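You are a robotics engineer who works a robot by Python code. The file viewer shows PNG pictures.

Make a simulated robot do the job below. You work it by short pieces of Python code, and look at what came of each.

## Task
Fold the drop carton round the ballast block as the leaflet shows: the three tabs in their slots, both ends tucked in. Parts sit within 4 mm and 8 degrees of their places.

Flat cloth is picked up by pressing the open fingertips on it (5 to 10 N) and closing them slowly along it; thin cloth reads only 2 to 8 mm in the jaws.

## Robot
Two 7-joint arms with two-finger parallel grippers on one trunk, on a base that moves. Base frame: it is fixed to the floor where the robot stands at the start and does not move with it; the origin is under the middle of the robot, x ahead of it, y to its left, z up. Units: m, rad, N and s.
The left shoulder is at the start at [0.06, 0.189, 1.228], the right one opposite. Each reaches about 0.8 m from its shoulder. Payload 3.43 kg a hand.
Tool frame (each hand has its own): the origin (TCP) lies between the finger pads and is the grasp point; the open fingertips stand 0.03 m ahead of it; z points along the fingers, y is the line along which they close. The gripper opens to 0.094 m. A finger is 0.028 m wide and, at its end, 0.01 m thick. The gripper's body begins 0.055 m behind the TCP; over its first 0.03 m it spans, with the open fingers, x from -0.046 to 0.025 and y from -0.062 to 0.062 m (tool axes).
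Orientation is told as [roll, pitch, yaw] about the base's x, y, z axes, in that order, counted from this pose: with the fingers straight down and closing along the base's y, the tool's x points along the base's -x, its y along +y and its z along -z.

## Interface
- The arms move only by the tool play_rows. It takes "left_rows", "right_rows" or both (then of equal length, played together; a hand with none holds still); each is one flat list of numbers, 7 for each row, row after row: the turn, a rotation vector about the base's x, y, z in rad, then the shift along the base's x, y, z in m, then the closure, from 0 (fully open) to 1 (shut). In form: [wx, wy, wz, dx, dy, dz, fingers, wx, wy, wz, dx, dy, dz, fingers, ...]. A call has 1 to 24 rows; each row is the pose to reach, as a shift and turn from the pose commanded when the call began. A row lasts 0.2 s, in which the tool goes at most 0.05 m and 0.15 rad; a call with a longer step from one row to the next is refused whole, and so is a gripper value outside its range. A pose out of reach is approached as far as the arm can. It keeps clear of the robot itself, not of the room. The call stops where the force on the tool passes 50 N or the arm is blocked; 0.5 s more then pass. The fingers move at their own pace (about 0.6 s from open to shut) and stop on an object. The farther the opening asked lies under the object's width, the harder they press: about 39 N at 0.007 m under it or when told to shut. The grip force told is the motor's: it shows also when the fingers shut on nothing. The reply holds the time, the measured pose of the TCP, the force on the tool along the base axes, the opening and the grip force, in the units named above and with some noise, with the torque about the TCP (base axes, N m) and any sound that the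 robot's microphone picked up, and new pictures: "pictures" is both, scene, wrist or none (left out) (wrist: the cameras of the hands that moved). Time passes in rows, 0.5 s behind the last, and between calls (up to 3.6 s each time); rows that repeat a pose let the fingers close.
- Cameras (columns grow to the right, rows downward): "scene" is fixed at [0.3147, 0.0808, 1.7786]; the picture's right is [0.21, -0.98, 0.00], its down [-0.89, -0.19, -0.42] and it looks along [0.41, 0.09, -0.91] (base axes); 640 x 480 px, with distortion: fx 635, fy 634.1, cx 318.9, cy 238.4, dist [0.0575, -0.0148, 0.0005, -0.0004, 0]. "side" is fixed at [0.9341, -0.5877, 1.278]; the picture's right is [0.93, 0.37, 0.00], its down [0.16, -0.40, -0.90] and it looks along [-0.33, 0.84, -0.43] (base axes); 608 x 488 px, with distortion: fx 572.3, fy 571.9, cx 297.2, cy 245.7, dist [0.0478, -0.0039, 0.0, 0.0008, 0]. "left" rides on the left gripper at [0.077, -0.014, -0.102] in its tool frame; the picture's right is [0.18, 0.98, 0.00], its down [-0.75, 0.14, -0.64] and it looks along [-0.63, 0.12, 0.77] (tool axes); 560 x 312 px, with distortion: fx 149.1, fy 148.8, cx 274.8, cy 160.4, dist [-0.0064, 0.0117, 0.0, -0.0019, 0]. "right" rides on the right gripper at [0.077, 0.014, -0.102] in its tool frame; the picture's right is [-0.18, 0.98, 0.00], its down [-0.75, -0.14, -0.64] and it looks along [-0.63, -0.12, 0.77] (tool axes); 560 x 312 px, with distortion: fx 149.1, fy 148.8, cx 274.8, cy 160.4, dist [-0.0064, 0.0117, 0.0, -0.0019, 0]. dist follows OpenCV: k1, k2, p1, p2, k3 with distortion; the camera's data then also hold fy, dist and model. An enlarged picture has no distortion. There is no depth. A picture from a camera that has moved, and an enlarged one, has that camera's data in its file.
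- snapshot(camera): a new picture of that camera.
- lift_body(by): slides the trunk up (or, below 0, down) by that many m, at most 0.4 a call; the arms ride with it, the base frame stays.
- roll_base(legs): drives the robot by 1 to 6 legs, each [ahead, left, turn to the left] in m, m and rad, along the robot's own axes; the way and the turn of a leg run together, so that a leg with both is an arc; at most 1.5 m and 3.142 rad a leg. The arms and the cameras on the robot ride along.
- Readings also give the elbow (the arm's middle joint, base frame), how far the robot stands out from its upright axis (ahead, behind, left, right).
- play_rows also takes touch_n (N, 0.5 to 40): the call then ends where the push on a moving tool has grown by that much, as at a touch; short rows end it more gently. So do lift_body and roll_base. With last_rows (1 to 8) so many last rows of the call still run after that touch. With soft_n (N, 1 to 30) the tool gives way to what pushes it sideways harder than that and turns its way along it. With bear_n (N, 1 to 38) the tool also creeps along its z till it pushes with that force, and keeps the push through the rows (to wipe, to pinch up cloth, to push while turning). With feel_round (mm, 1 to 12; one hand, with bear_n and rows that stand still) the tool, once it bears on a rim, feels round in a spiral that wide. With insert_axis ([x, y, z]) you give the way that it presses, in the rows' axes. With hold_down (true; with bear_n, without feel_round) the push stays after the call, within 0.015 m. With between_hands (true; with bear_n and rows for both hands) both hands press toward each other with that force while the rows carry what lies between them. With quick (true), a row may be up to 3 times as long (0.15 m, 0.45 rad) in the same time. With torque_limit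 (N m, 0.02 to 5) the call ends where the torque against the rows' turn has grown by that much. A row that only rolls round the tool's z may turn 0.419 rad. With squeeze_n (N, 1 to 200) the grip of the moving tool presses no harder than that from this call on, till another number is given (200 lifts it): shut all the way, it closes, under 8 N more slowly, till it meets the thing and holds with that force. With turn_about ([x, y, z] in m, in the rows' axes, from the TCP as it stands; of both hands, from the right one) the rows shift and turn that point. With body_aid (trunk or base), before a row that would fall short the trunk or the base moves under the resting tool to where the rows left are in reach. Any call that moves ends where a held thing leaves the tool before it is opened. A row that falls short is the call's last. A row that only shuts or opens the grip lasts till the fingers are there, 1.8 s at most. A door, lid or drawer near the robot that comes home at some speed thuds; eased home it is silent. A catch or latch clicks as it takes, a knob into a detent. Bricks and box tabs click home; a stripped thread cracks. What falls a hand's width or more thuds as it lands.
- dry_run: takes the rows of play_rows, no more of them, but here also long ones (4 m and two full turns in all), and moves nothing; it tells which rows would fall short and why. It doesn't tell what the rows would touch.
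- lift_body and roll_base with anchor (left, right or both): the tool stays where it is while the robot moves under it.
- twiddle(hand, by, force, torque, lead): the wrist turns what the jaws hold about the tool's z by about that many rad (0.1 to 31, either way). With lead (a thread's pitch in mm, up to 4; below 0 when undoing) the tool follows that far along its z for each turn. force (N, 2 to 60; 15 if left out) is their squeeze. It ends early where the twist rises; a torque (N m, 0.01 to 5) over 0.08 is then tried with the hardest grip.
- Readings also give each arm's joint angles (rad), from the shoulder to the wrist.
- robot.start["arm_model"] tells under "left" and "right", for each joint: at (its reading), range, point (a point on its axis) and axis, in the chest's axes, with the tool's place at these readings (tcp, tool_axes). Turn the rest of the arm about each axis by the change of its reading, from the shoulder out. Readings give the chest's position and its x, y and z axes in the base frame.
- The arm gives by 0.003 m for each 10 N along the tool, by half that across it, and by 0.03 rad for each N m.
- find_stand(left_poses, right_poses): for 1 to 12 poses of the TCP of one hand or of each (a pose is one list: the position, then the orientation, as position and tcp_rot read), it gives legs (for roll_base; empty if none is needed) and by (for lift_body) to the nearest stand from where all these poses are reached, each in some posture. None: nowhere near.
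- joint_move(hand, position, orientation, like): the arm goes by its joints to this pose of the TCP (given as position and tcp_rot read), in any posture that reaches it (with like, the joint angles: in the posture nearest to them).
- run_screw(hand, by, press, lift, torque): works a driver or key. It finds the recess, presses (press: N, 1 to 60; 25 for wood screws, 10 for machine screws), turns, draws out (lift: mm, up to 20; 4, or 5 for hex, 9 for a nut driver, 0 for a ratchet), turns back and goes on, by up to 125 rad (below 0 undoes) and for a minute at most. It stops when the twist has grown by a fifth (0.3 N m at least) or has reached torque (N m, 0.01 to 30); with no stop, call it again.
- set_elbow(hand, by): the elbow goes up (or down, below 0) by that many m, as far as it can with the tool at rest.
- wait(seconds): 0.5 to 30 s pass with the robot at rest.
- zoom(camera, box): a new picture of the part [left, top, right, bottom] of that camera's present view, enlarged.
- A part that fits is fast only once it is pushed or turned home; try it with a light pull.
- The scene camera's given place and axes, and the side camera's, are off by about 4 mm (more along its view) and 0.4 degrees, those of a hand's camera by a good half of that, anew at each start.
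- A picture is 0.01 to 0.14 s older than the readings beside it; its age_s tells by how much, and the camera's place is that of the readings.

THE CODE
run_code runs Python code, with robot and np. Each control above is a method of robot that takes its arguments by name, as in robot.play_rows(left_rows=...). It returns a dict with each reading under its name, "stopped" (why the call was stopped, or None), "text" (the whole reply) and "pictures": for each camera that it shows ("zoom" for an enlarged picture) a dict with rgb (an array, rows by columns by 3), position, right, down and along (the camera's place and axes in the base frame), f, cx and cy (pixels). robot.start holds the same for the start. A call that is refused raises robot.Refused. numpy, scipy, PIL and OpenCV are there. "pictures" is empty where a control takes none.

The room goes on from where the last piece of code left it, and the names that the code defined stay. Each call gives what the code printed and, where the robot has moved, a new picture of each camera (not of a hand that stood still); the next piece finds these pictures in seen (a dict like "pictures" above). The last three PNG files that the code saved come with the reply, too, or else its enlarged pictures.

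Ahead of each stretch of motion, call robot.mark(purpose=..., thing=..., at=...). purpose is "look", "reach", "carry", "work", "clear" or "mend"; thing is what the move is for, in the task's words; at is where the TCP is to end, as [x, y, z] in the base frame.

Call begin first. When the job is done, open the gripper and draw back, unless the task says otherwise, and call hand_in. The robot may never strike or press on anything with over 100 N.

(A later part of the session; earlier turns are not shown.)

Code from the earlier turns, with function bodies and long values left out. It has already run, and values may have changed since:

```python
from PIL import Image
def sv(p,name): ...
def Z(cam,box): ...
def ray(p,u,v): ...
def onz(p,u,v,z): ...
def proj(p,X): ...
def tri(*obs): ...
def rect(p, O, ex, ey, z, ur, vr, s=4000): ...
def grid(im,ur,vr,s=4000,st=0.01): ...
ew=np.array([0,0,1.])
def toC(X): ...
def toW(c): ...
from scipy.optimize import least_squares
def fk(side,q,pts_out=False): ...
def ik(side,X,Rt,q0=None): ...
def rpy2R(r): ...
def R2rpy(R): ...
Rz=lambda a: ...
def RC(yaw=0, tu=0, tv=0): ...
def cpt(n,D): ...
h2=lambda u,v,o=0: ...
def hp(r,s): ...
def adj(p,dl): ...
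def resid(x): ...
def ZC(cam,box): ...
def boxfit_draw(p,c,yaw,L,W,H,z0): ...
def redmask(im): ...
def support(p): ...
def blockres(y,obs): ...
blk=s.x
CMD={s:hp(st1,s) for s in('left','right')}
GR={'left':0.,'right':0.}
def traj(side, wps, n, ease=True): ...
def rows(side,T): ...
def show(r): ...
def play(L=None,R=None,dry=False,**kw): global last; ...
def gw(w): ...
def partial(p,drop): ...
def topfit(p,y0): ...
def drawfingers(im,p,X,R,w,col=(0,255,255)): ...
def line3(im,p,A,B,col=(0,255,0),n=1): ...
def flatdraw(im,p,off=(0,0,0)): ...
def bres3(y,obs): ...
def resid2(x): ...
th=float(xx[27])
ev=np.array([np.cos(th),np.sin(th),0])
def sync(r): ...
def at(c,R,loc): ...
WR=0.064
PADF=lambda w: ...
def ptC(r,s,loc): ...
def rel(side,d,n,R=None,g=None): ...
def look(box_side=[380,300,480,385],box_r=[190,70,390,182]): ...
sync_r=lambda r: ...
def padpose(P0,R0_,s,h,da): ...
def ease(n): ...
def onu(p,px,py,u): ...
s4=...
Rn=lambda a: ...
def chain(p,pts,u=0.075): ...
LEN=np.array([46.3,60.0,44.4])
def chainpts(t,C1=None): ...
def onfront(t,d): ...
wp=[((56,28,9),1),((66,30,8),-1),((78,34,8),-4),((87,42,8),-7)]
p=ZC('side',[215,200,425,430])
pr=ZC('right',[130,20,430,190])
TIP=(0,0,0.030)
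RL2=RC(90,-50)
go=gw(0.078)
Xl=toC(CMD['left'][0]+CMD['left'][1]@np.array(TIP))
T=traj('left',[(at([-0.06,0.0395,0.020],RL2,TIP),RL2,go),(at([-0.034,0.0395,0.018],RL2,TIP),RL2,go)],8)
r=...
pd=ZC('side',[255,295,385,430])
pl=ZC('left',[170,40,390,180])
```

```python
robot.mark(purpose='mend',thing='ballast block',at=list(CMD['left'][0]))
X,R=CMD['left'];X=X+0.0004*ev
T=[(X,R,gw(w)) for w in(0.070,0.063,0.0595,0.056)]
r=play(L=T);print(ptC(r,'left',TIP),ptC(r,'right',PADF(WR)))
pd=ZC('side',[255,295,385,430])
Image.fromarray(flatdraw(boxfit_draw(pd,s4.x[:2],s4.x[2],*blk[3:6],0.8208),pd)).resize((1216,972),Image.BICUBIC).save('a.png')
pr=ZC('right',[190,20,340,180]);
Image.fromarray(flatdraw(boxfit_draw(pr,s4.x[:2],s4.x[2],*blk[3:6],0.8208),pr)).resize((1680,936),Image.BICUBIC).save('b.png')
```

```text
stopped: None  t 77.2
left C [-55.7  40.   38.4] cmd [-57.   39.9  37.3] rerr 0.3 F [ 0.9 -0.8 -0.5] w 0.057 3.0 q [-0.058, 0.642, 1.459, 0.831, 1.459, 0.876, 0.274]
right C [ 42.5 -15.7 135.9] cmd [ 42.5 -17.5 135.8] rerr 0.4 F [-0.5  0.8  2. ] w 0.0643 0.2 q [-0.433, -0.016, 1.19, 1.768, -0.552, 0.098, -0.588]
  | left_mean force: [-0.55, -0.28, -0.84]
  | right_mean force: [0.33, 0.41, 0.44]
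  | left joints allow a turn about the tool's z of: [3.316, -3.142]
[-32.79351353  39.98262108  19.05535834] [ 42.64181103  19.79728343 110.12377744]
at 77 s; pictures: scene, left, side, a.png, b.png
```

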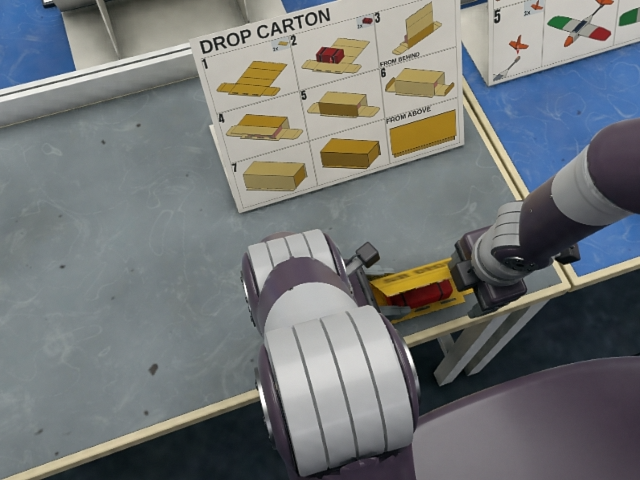

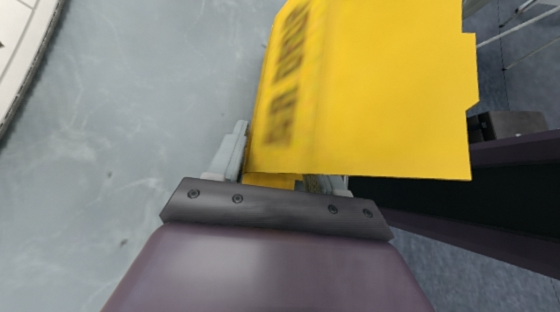

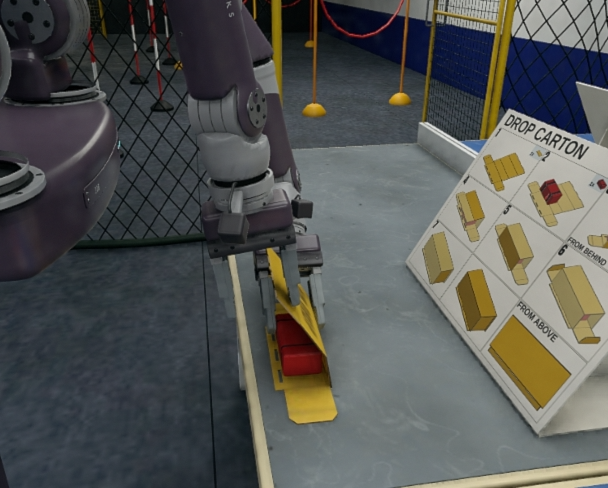

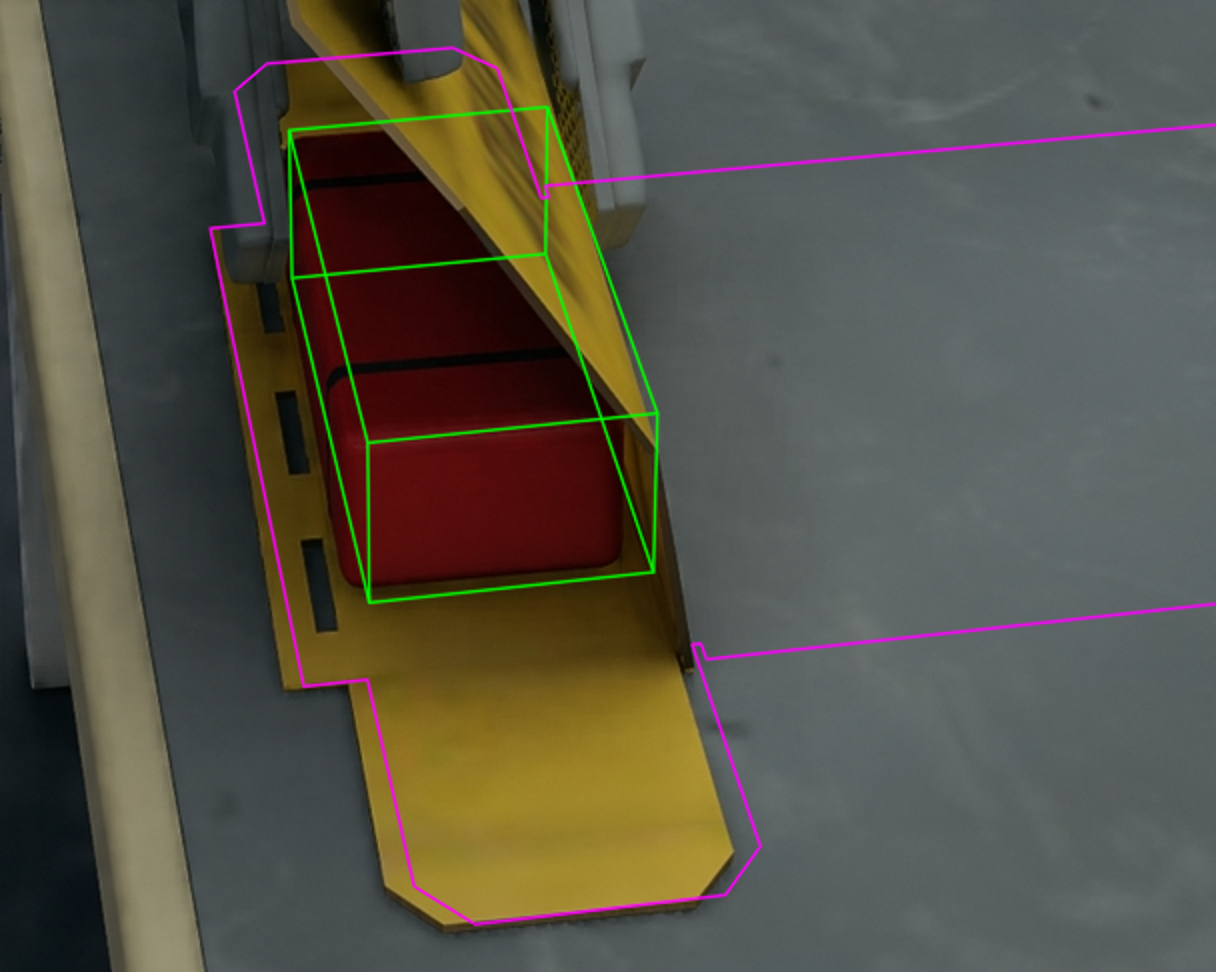

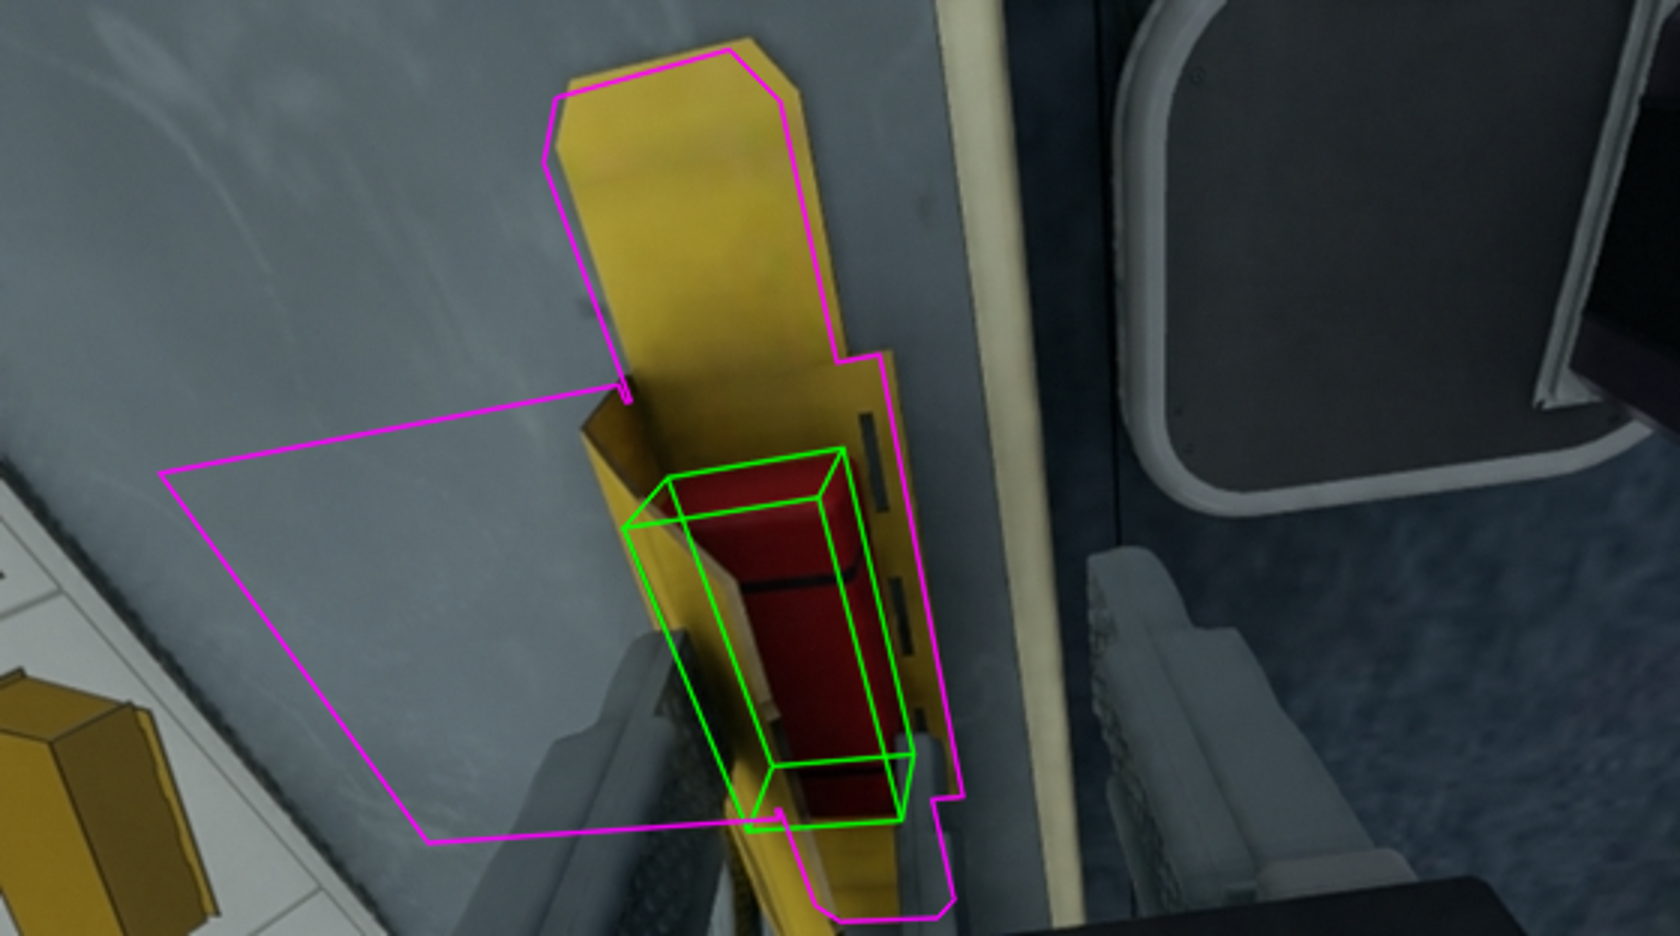

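```python
ps=ZC('scene',[360,245,500,335]);Image.fromarray(ps['rgb']).resize((1280,960),Image.BICUBIC).save('a.png')
pd2=ZC('side',[255,310,355,395]);Image.fromarray(pd2['rgb']).resize((1216,972),Image.BICUBIC).save('b.png')
def fitpose(obs,y0=(0,0,0)):
    # obs: (pic, (u,v,w) mm in carton frame, pixel)
    def f(y):
        c,s=np.cos(np.radians(y[2])),np.sin(np.radians(y[2]));o=[]
        for p,q,uv in obs:
            o+=list(proj(p,toW(np.array([y[0]+c*q[0]-s*q[1],y[1]+s*q[0]+c*q[1],q[2]])/1000))[0]-uv)
        return np.array(o)
    s=least_squares(f,y0);print('pose',s.x.round(2),'res',s.fun.round(1));return s.x
CP=fitpose([(pd,(70.7,0,2),h2(284,686)),(pd,(121.5,10.9,2),h2(385,884)),(pd,(131.5,19,2),h2(447,925)),(pd,(131.5,59.3,2),h2(697,902)),(pd,(121.5,67.3,2),h2(733,850))])
```

```text
pose [-0.91 -1.65 -1.29] res [-0.1 -0.7  0.4  1.  -0.9  0.   0.1 -1.2  0.5  0.7]
at 77 s; pictures: a.png, b.png
```

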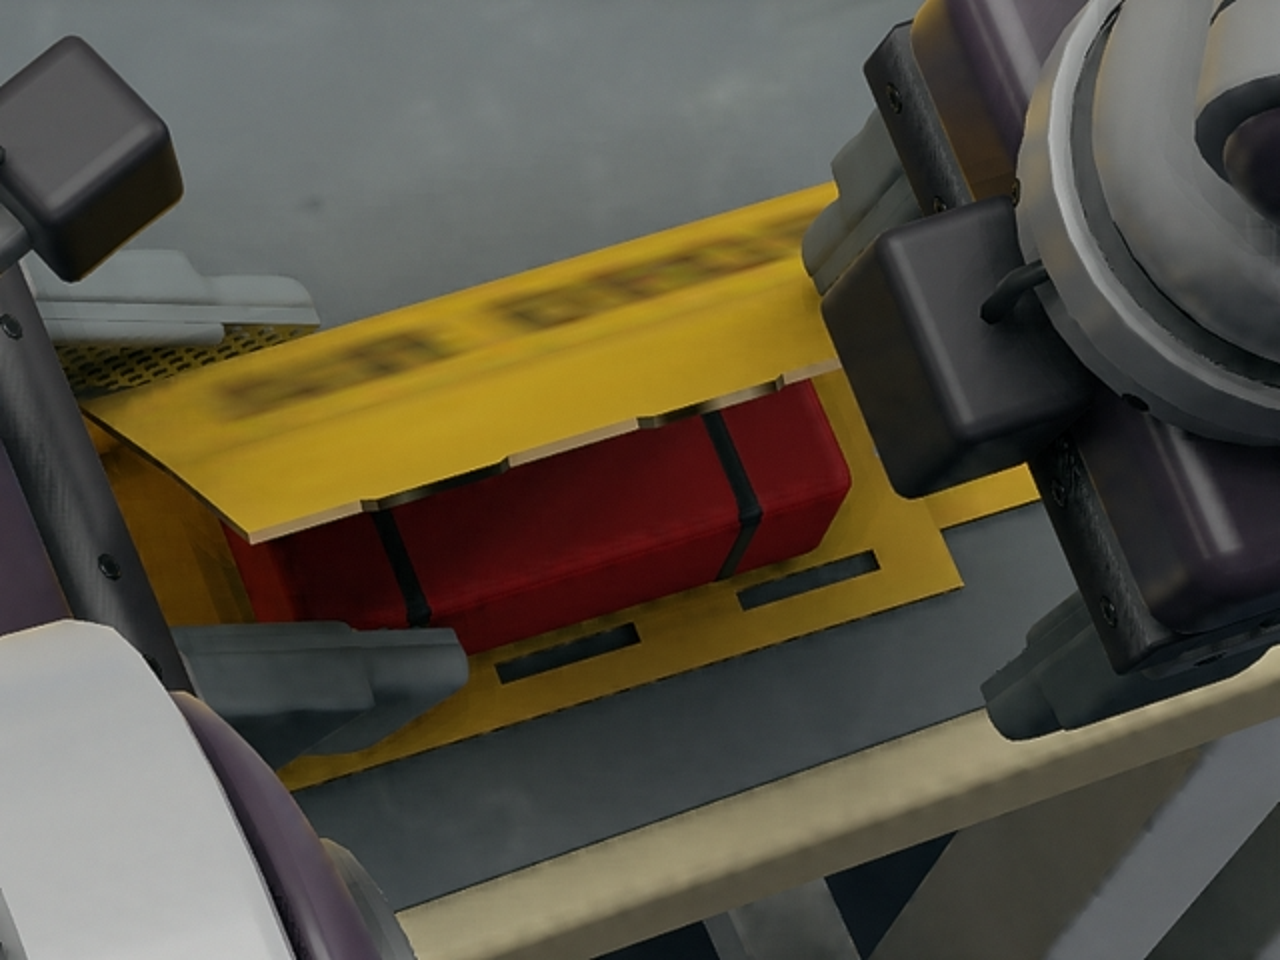

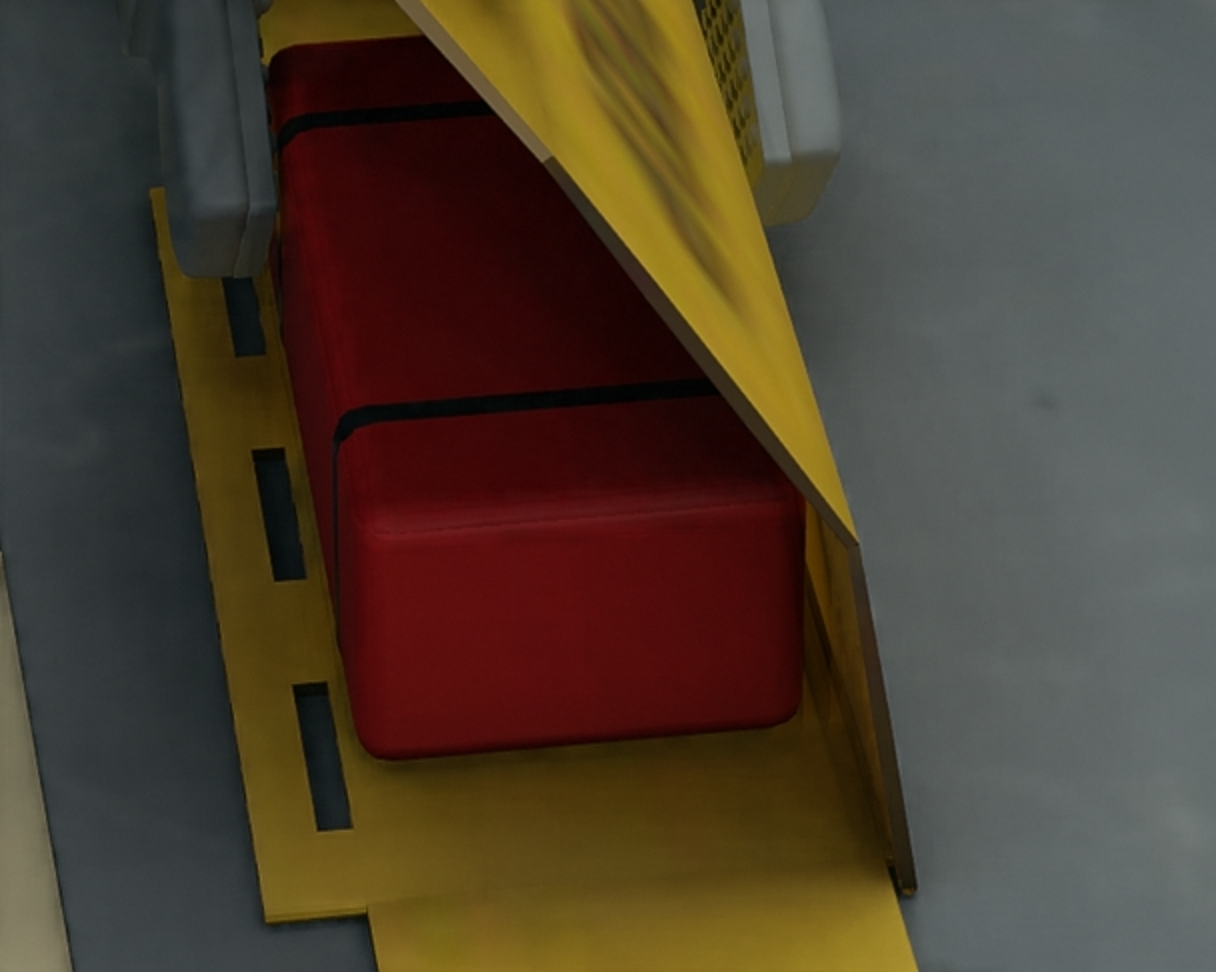

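```python
CP=fitpose([(pd,(70.7,0,2),h2(284,686)),(pd,(121.5,10.9,2),h2(385,884)),(pd,(131.5,19,2),h2(447,925)),(pd,(131.5,59.3,2),h2(697,902)),(pd,(121.5,67.3,2),h2(733,850)),(pd2,(-70.7,0,2),h2(150,189)),(pd2,(70.7,0,2),h2(264,917))])
def toK(c,CP):
    c_,s_=np.cos(np.radians(CP[2])),np.sin(np.radians(CP[2]));d=np.array(c[:2])-CP[:2];return np.array([c_*d[0]+s_*d[1],-s_*d[0]+c_*d[1]]+list(c[2:]))
def redmask(im):
    im=im.astype(float);return (im[...,0]>2.2*im[...,1]+4)&(im[...,0]>22)
obs=[(pd2,partial(pd2,lambda a:not(a<=175)))]
s5=least_squares(lambda y:bres3([y[0],y[1],0.8208,y[2]],obs),s4.x,x_scale=0.001,loss='soft_l1')
print(toK(toC([*s5.x[:2],0.82])*1000,CP),np.degrees(s5.x[2]-th)-90-CP[2],np.sqrt(np.mean(s5.fun**2)))
for q in [(902,890),(848,546),(541,161)]: print(toK(onu(pd2,*h2(*q),0.0749),CP))
for q in [(916,889),(858,543),(551,157)]: print('outer',toK(onu(pd2,*h2(*q),0.0749),CP))
for q in [(294,685),(327,682),(318,830),(353,828)]: print('slot',toK(toC(onz(pd2,*h2(*q),0.8208))*1000,CP))
Image.fromarray(boxfit_draw(pd2,s5.x[:2],s5.x[2],*blk[3:6],0.8208)).resize((1216,972),Image.BICUBIC).save('a.png')
```

```text
pose [-0.7  -1.57 -1.36] res [-0.1 -0.3  0.3  1.5 -1.1  0.6  0.  -0.5  0.5  1.3 -0.7 -1.4  0.9 -0.9]
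[ 0.49987337 37.61660153  1.1       ] -0.22745306945321753 0.6918429753207738
[73.98915259 68.56590782  0.17778271]
[74.15364097 61.64870658 46.30114791]
[74.92900624 29.04240678 97.52883536]
outer [73.95240557 70.11122375  0.10605583]
outer [74.12835956 62.71186133 46.55585804]
outer [74.90476205 30.06194344 97.89608413]
slot [31.84862867  7.26048251  1.9       ]
slot [31.83138766 10.99058893  1.9       ]
slot [57.32708576  7.11032871  1.9       ]
slot [57.52481788 10.9210729   1.9       ]
at 77 s; pictures: a.png
```

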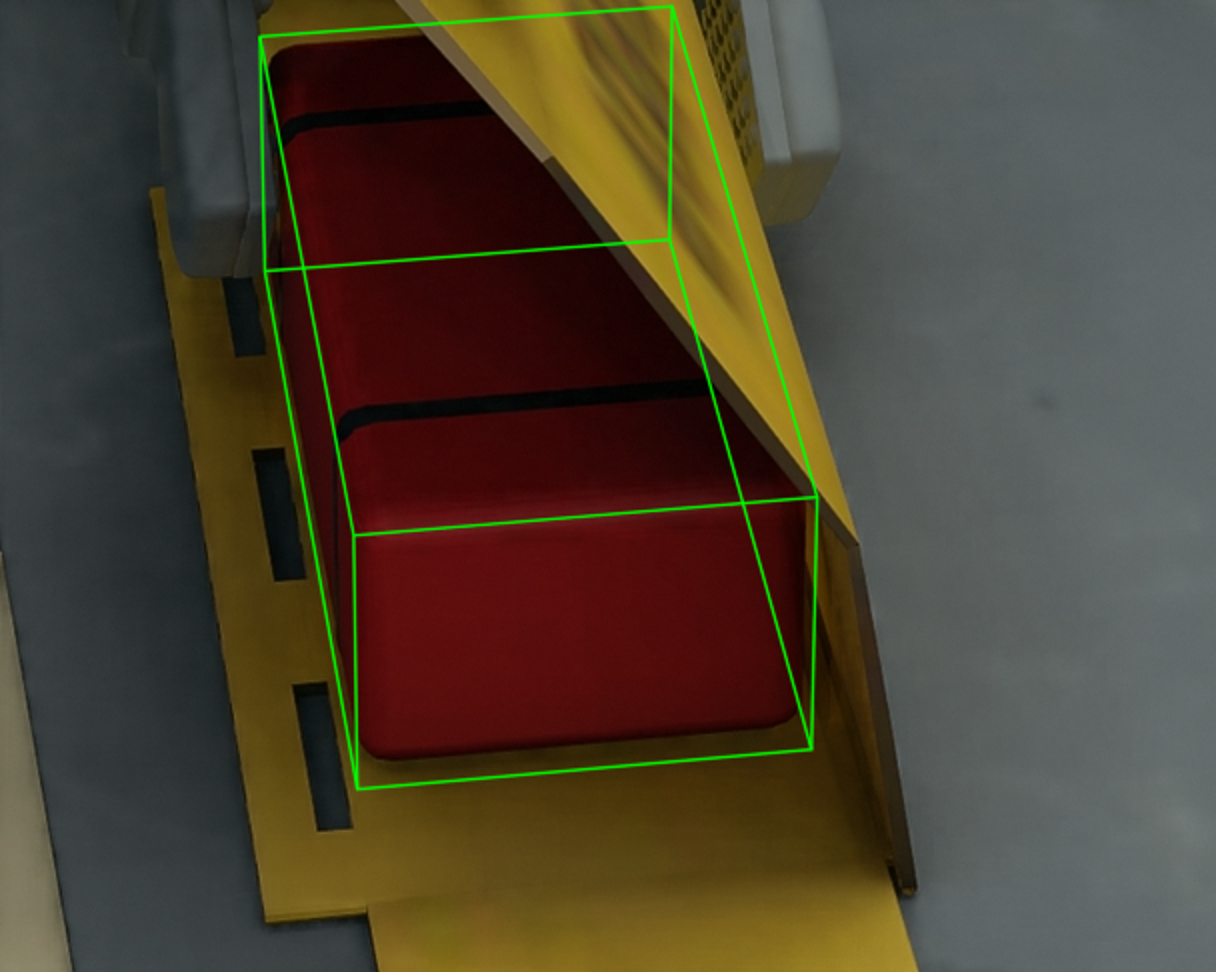

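```python
sync_r(r)
C2=np.array([58.7,46.5]);T=[]
e=ptC(r,'right',PADF(WR));r0=np.hypot(*(e[1:]-C2));a0=np.degrees(np.arctan2(e[2]-C2[1],e[1]-C2[0]));print(r0,a0)
for t in ease(9):
    a=np.radians(a0+(145.5-a0)*t);rr=r0+(82-r0)*t;R=Rn(-7-4*t)
    T.append((at(np.r_[42.5,C2+rr*np.array([np.cos(a),np.sin(a)])]/1000,R,PADF(WR)),R,GR['right']))
T+=[T[-1]]*5
play(R=T,dry=True)
robot.mark(purpose='work',thing='lid of the drop carton',at=list(T[-1][0]))
r=play(R=T)
print('pad edge',ptC(r,'right',PADF(r['right_width'])))
p=ZC('side',[225,260,385,430]);Image.fromarray(p['rgb']).resize((1216,972),Image.BICUBIC).save('a.png')
```

```text
74.57483766551597 121.4436731060846
every row is in reach
stopped: None  t 80.1
left C [-56.1  39.7  38.4] cmd [-57.   39.9  37.3] rerr 0.3 F [-0.1 -1.7 -1.4] w 0.0568 2.5 q [-0.058, 0.641, 1.459, 0.834, 1.457, 0.878, 0.274]
right C [ 43.8 -46.2 115.7] cmd [ 42.5 -46.  116.3] rerr 0.1 F [-0.5  1.6  1.2] w 0.0643 0.3 q [-0.522, -0.333, 1.607, 1.635, -1.004, 0.113, -0.058]
  | left_mean force: [-0.56, -0.65, -0.64]
  | right_mean force: [0.34, 0.78, 0.52]
  | right joints allow a turn about the tool's z of: [3.142, -4.712]
pad edge [43.76516206 -8.82056218 92.46083356]
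at 80 s; pictures: scene, right, side, a.png
```

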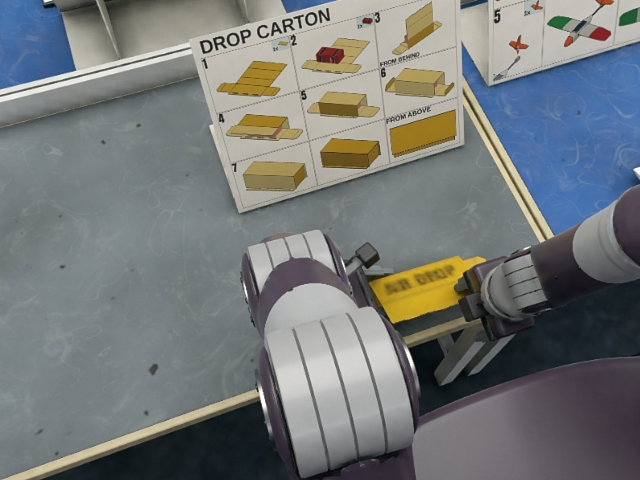

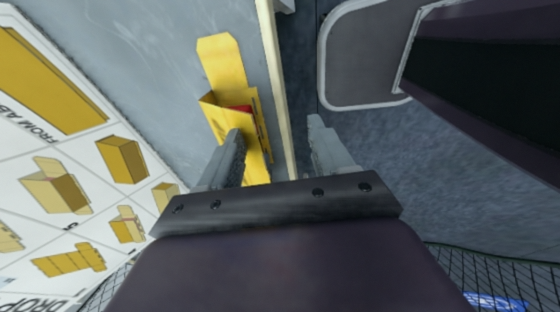

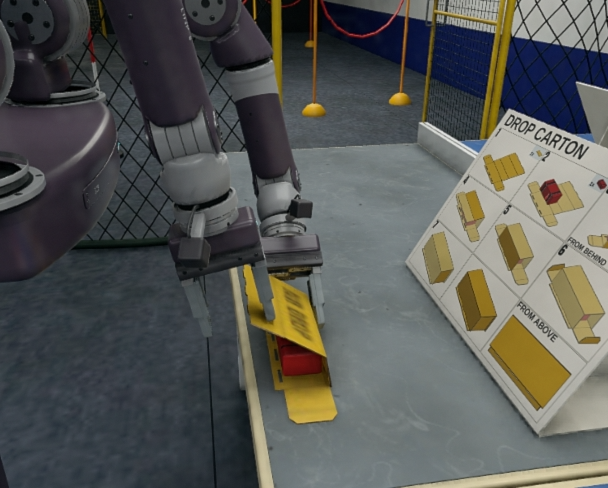

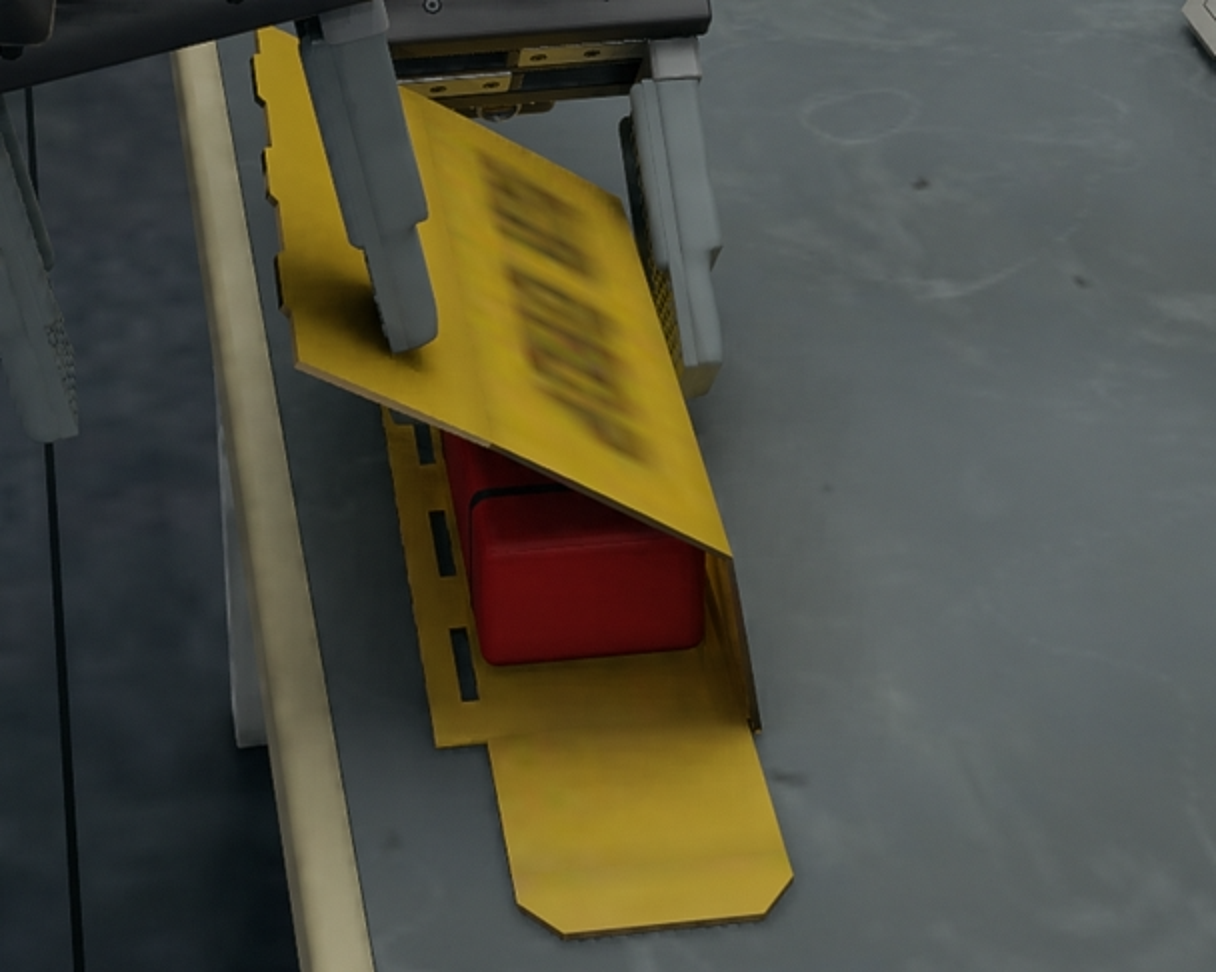

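```python
chain(p,[h2(760,728),h2(732,556),h2(493,443),h2(299,362)])
X,R=CMD['right'];TR=[(X+(0.0025*ev-0.0038*ew)*k,R,GR['right']) for k in(0.3,0.7,1,1,1)]
CMD['left']=hp(r,'left');Xl_,Rl_=CMD['left']
TL=[(Xl_,Rl_,GR['left'])]*3+[(Xl_,Rl_,gw(0.068))]*2
GR['left']=gw(0.068);RL3=RC(90,-42)
T2=traj('left',[(at([-0.060,0.0397,0.039],RL2,TIP),RL2,gw(0.068)),(at([-0.090,0.039,0.060],RL2,TIP),RL2,gw(0.068)),(at([-0.112,0.036,0.074],RL3,TIP),RL3,gw(0.068))],10)
TL+=T2;TR+=[TR[-1]]*10
play(L=TL,R=TR,dry=True)
robot.mark(purpose='clear',thing='ballast block',at=list(TL[-1][0]))
r=play(L=TL,R=TR)
print('pad edge',ptC(r,'right',PADF(r['right_width'])))
p=ZC('side',[225,260,385,430]);Image.fromarray(p['rgb']).resize((1216,972),Image.BICUBIC).save('a.png')
```

```text
[[66.2, 1.3], [59.0, 47.4], [8.9, 81.3], [-29.6, 104.8]] len [46.6 60.6 45.1] abs [ 98.8 145.9 148.6] creases [98.8 47.1  2.7]
every row is in reach
stopped: None  t 83.8
left C [-133.8   35.6   95.3] cmd [-132.1   36.    96.3] rerr 0.6 F [0. 0. 0.] w 0.0677 0.0 q [0.131, 0.316, 1.45, 1.114, 1.19, 0.805, 0.353]
right C [ 43.8 -45.3 113.4] cmd [ 42.5 -43.5 112.5] rerr 0.1 F [-0.5 -0.2  0.2] w 0.0642 0.2 q [-0.518, -0.29, 1.6, 1.621, -1.175, 0.103, 0.112]
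  | left joints allow a turn about the tool's z of: [3.491, -2.967]
  | right joints allow a turn about the tool's z of: [3.142, -4.712]
pad edge [43.82851548 -8.06361852 90.1511943 ]
at 84 s; pictures: scene, left, side, a.png
```

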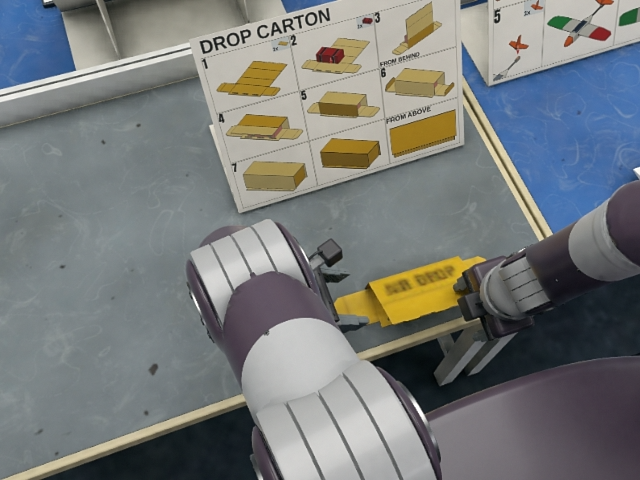

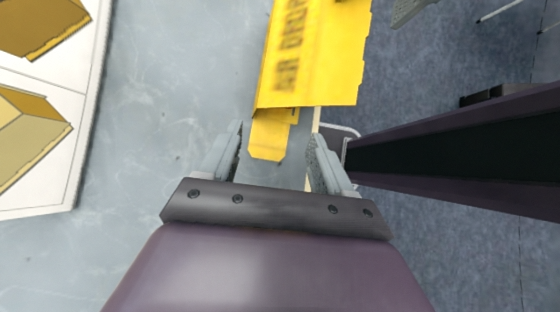

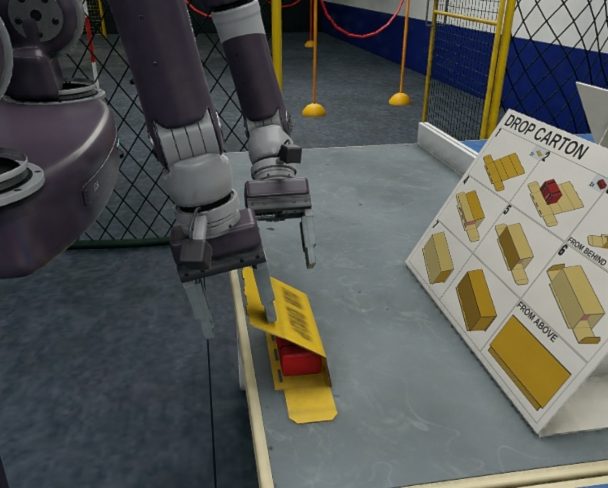

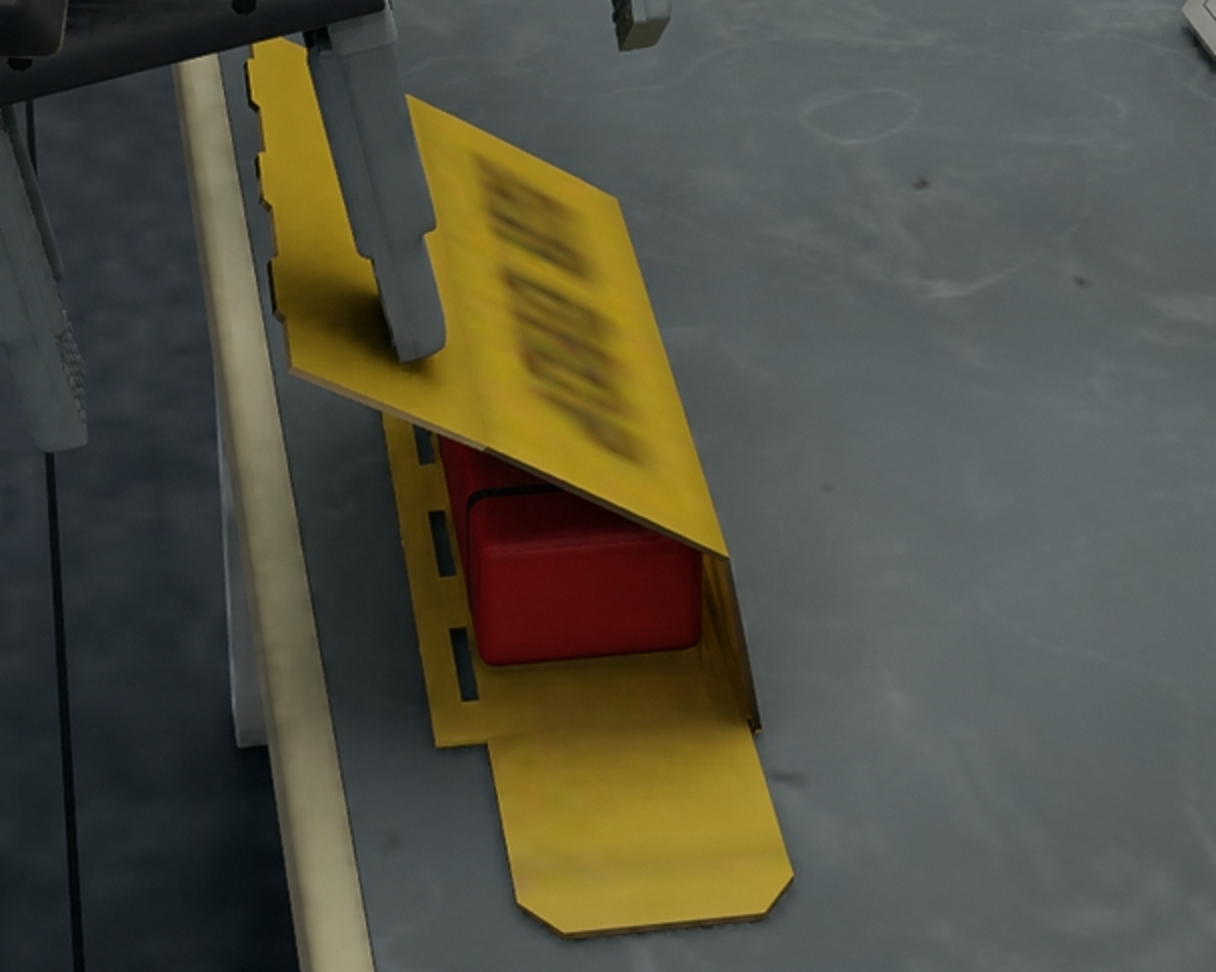

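```python
Rq=Rn(-11)
wp=[(-2.5,82),(-2.5,72),(-2.5,60),(-1.5,48),(0,41)]
T=traj('right',[(at([0.0425,v/1000,w/1000],Rq,PADF(WR)),Rq,GR['right']) for v,w in wp],10)
play(R=T,dry=True)
robot.mark(purpose='work',thing='lid of the drop carton',at=list(at([0.0425,0.0,0.035],Rq,PADF(WR))))
r=play(R=T)
print('pad edge',ptC(r,'right',PADF(r['right_width'])))
p=ZC('side',[225,280,385,430]);Image.fromarray(p['rgb']).resize((1216,972),Image.BICUBIC).save('a.png')
```

```text
every row is in reach
stopped: None  t 86.1
left C [-133.8   35.4   95.6] cmd [-132.1   36.    96.3] rerr 0.6 F [-0.3 -0.5 -0.5] w 0.0677 0.1 q [0.131, 0.314, 1.452, 1.115, 1.19, 0.805, 0.353]
right C [ 42.9 -39.4  64.6] cmd [ 42.5 -37.1  64.3] rerr 0.3 F [ 0.1 -0.2  1.3] w 0.0639 0.0 q [-0.506, -0.077, 1.681, 1.414, -2.0, 0.103, 0.927]
  | right joints allow a turn about the tool's z of: [2.094, -4.712]
pad edge [43.07031041 -2.34277229 41.13699114]
at 86 s; pictures: scene, right, side, a.png
```

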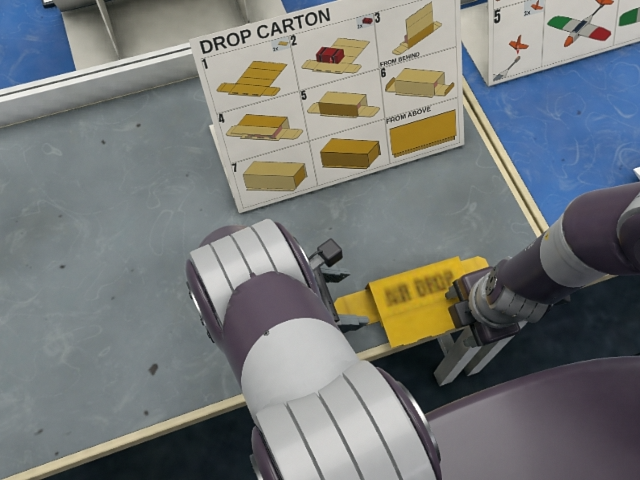

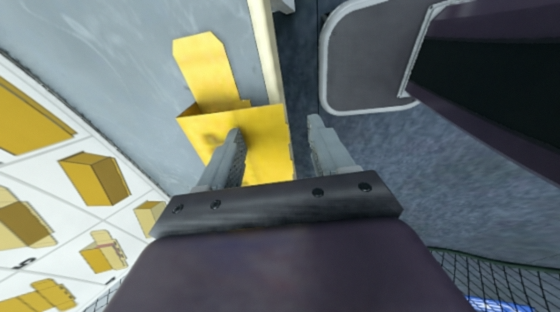

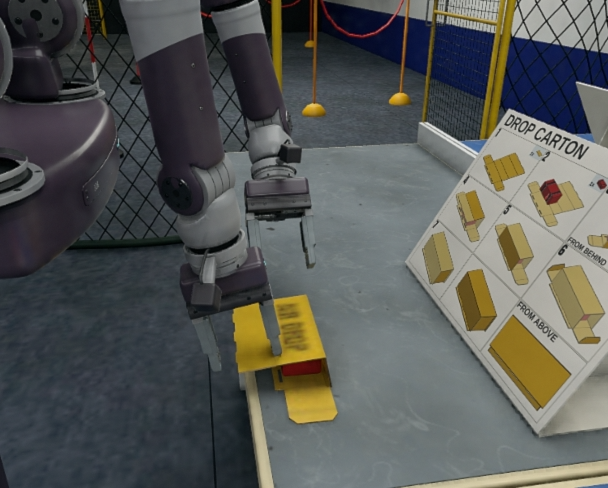

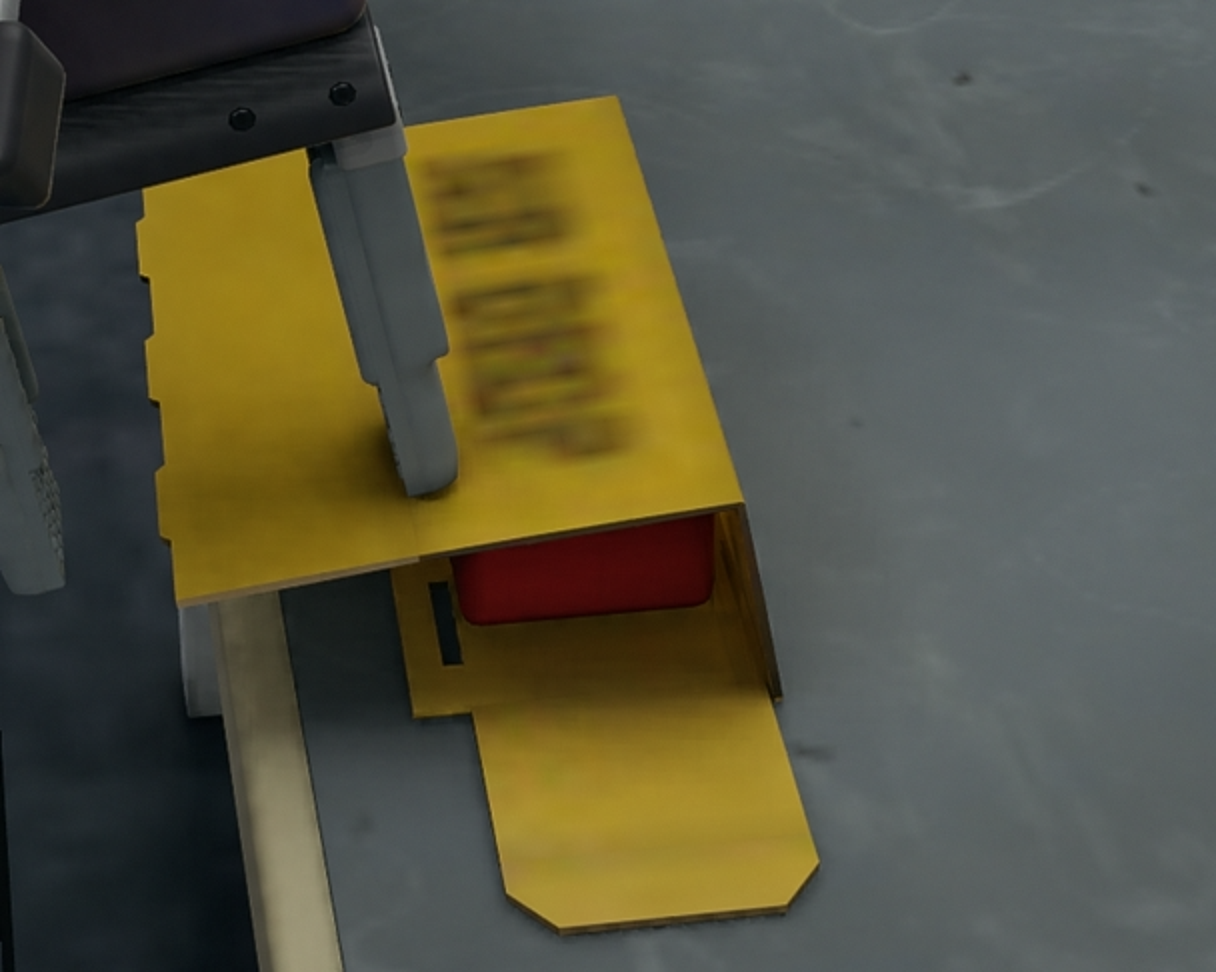

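```python
chain(p,[h2(782,697),h2(745,503),h2(418,556),h2(176,600)])
pd2=ZC('side',[255,330,355,430])
Image.fromarray(pd2['rgb']).resize((1216,972),Image.BICUBIC).save('a.png')
obs=[(pd2,partial(pd2,lambda a:not(a<=150)))]
s6=least_squares(lambda y:bres3([y[0],y[1],0.8208,s5.x[2]],obs),s5.x[:2],x_scale=0.001,loss='soft_l1')
print(toK(toC([*s6.x[:2],0.82])*1000,CP),np.sqrt(np.mean(s6.fun**2)))
r2=robot.wait(seconds=1.5);print(r2['right_mean force'])
```

```text
[[66.5, 0.9], [58.4, 46.9], [-2.5, 42.4], [-46.8, 38.1]] len [46.7 61.1 44.5] abs [100.1 184.2 185.5] creases [100.1  84.1   1.4]
[ 0.07393046 36.61517422  1.1       ] 0.6423721611417355
[-0.27, -0.5, 1.12]
at 88 s; pictures: scene, side, a.png
```

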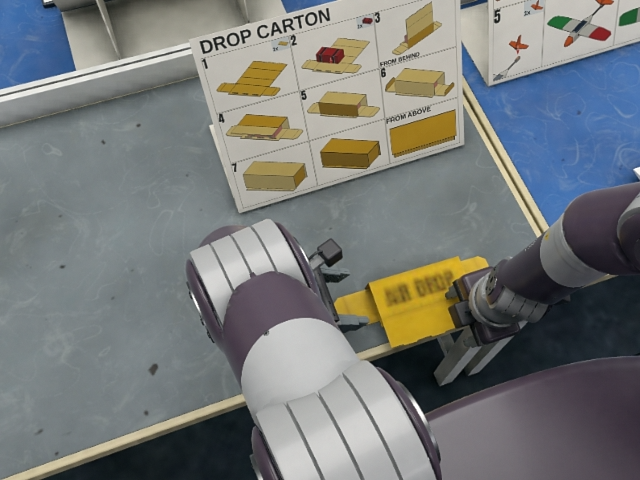

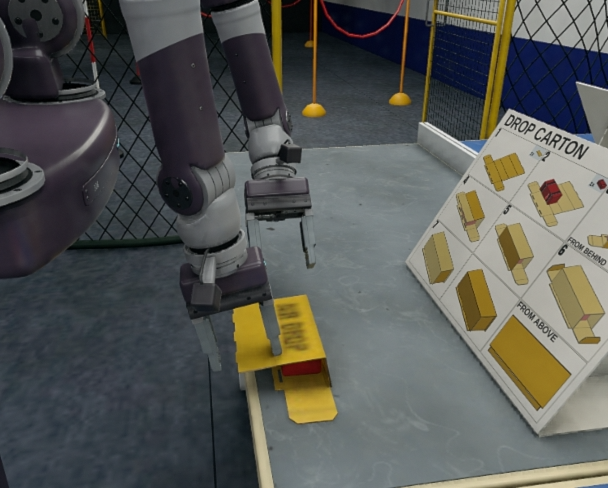

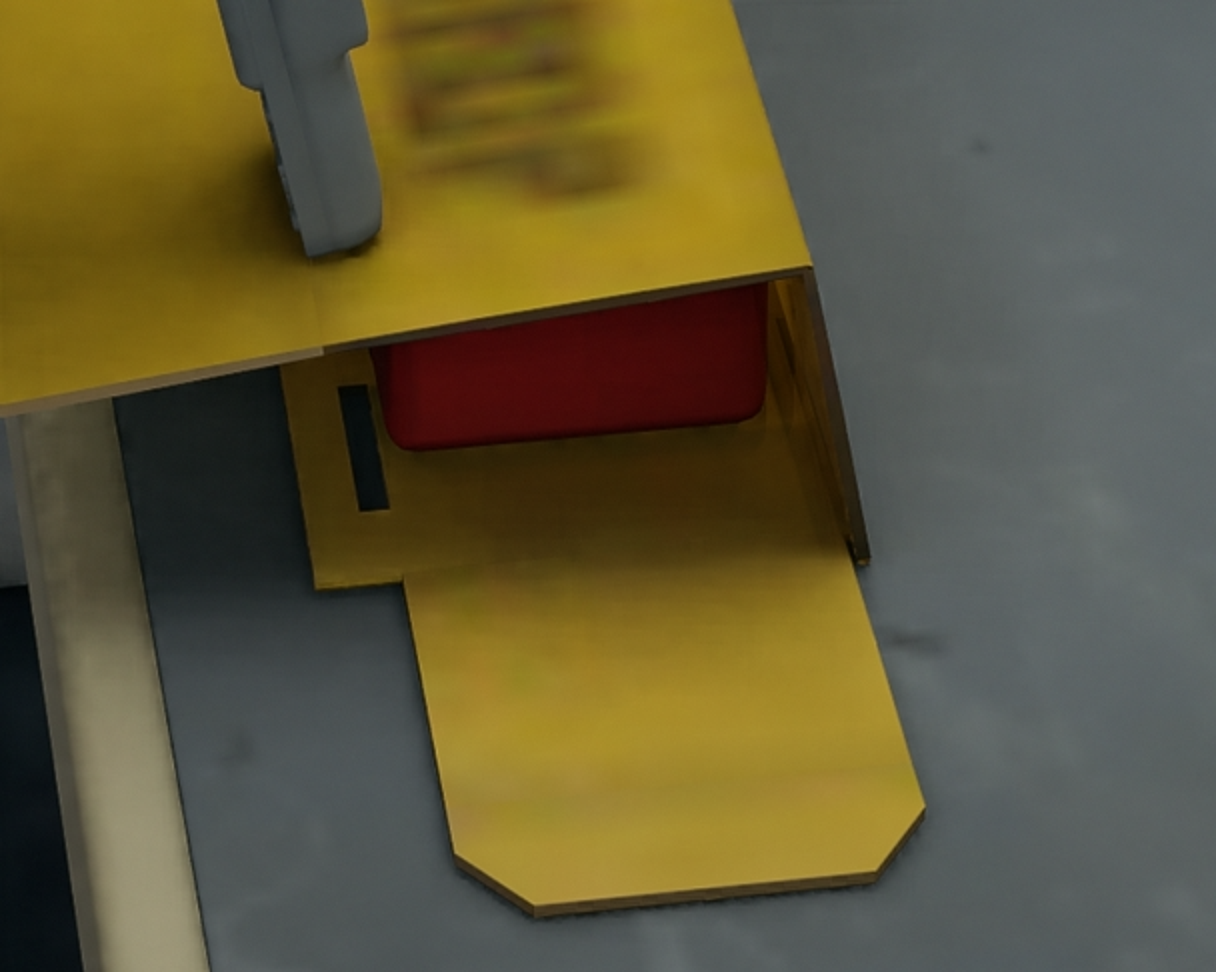

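```python
sync_r(r)
Rq2=Rn(-6)
T=traj('right',[(at([0.041,-0.003,0.062],Rq,PADF(WR)),Rq,GR['right']),(at([0.036,0.0,0.092],Rq2,PADF(WR)),Rq2,GR['right'])],7)
robot.mark(purpose='reach',thing='front wall of the drop carton',at=list(T[-1][0]))
r=play(R=T)
print('pad edge',ptC(r,'right',PADF(r['right_width'])))
p=ZC('side',[225,260,385,430]);Image.fromarray(p['rgb']).resize((1216,972),Image.BICUBIC).save('a.png')
```

```text
stopped: None  t 89.4
left C [-133.9   35.8   95.5] cmd [-132.1   36.    96.3] rerr 0.6 F [ 0.4 -0.   0.5] w 0.0677 0.0 q [0.131, 0.314, 1.452, 1.115, 1.19, 0.805, 0.353]
right C [ 37.  -35.  118.6] cmd [ 36.  -35.  118.5] rerr 0.4 F [0.1 1.3 0.1] w 0.0639 0.2 q [-0.482, 0.113, 1.126, 1.826, -1.909, 0.051, 0.808]
  | right joints allow a turn about the tool's z of: [3.84, -4.712]
pad edge [ 3.68686756e+01 -8.76853842e-02  9.21138651e+01]
at 89 s; pictures: scene, right, side, a.png
```

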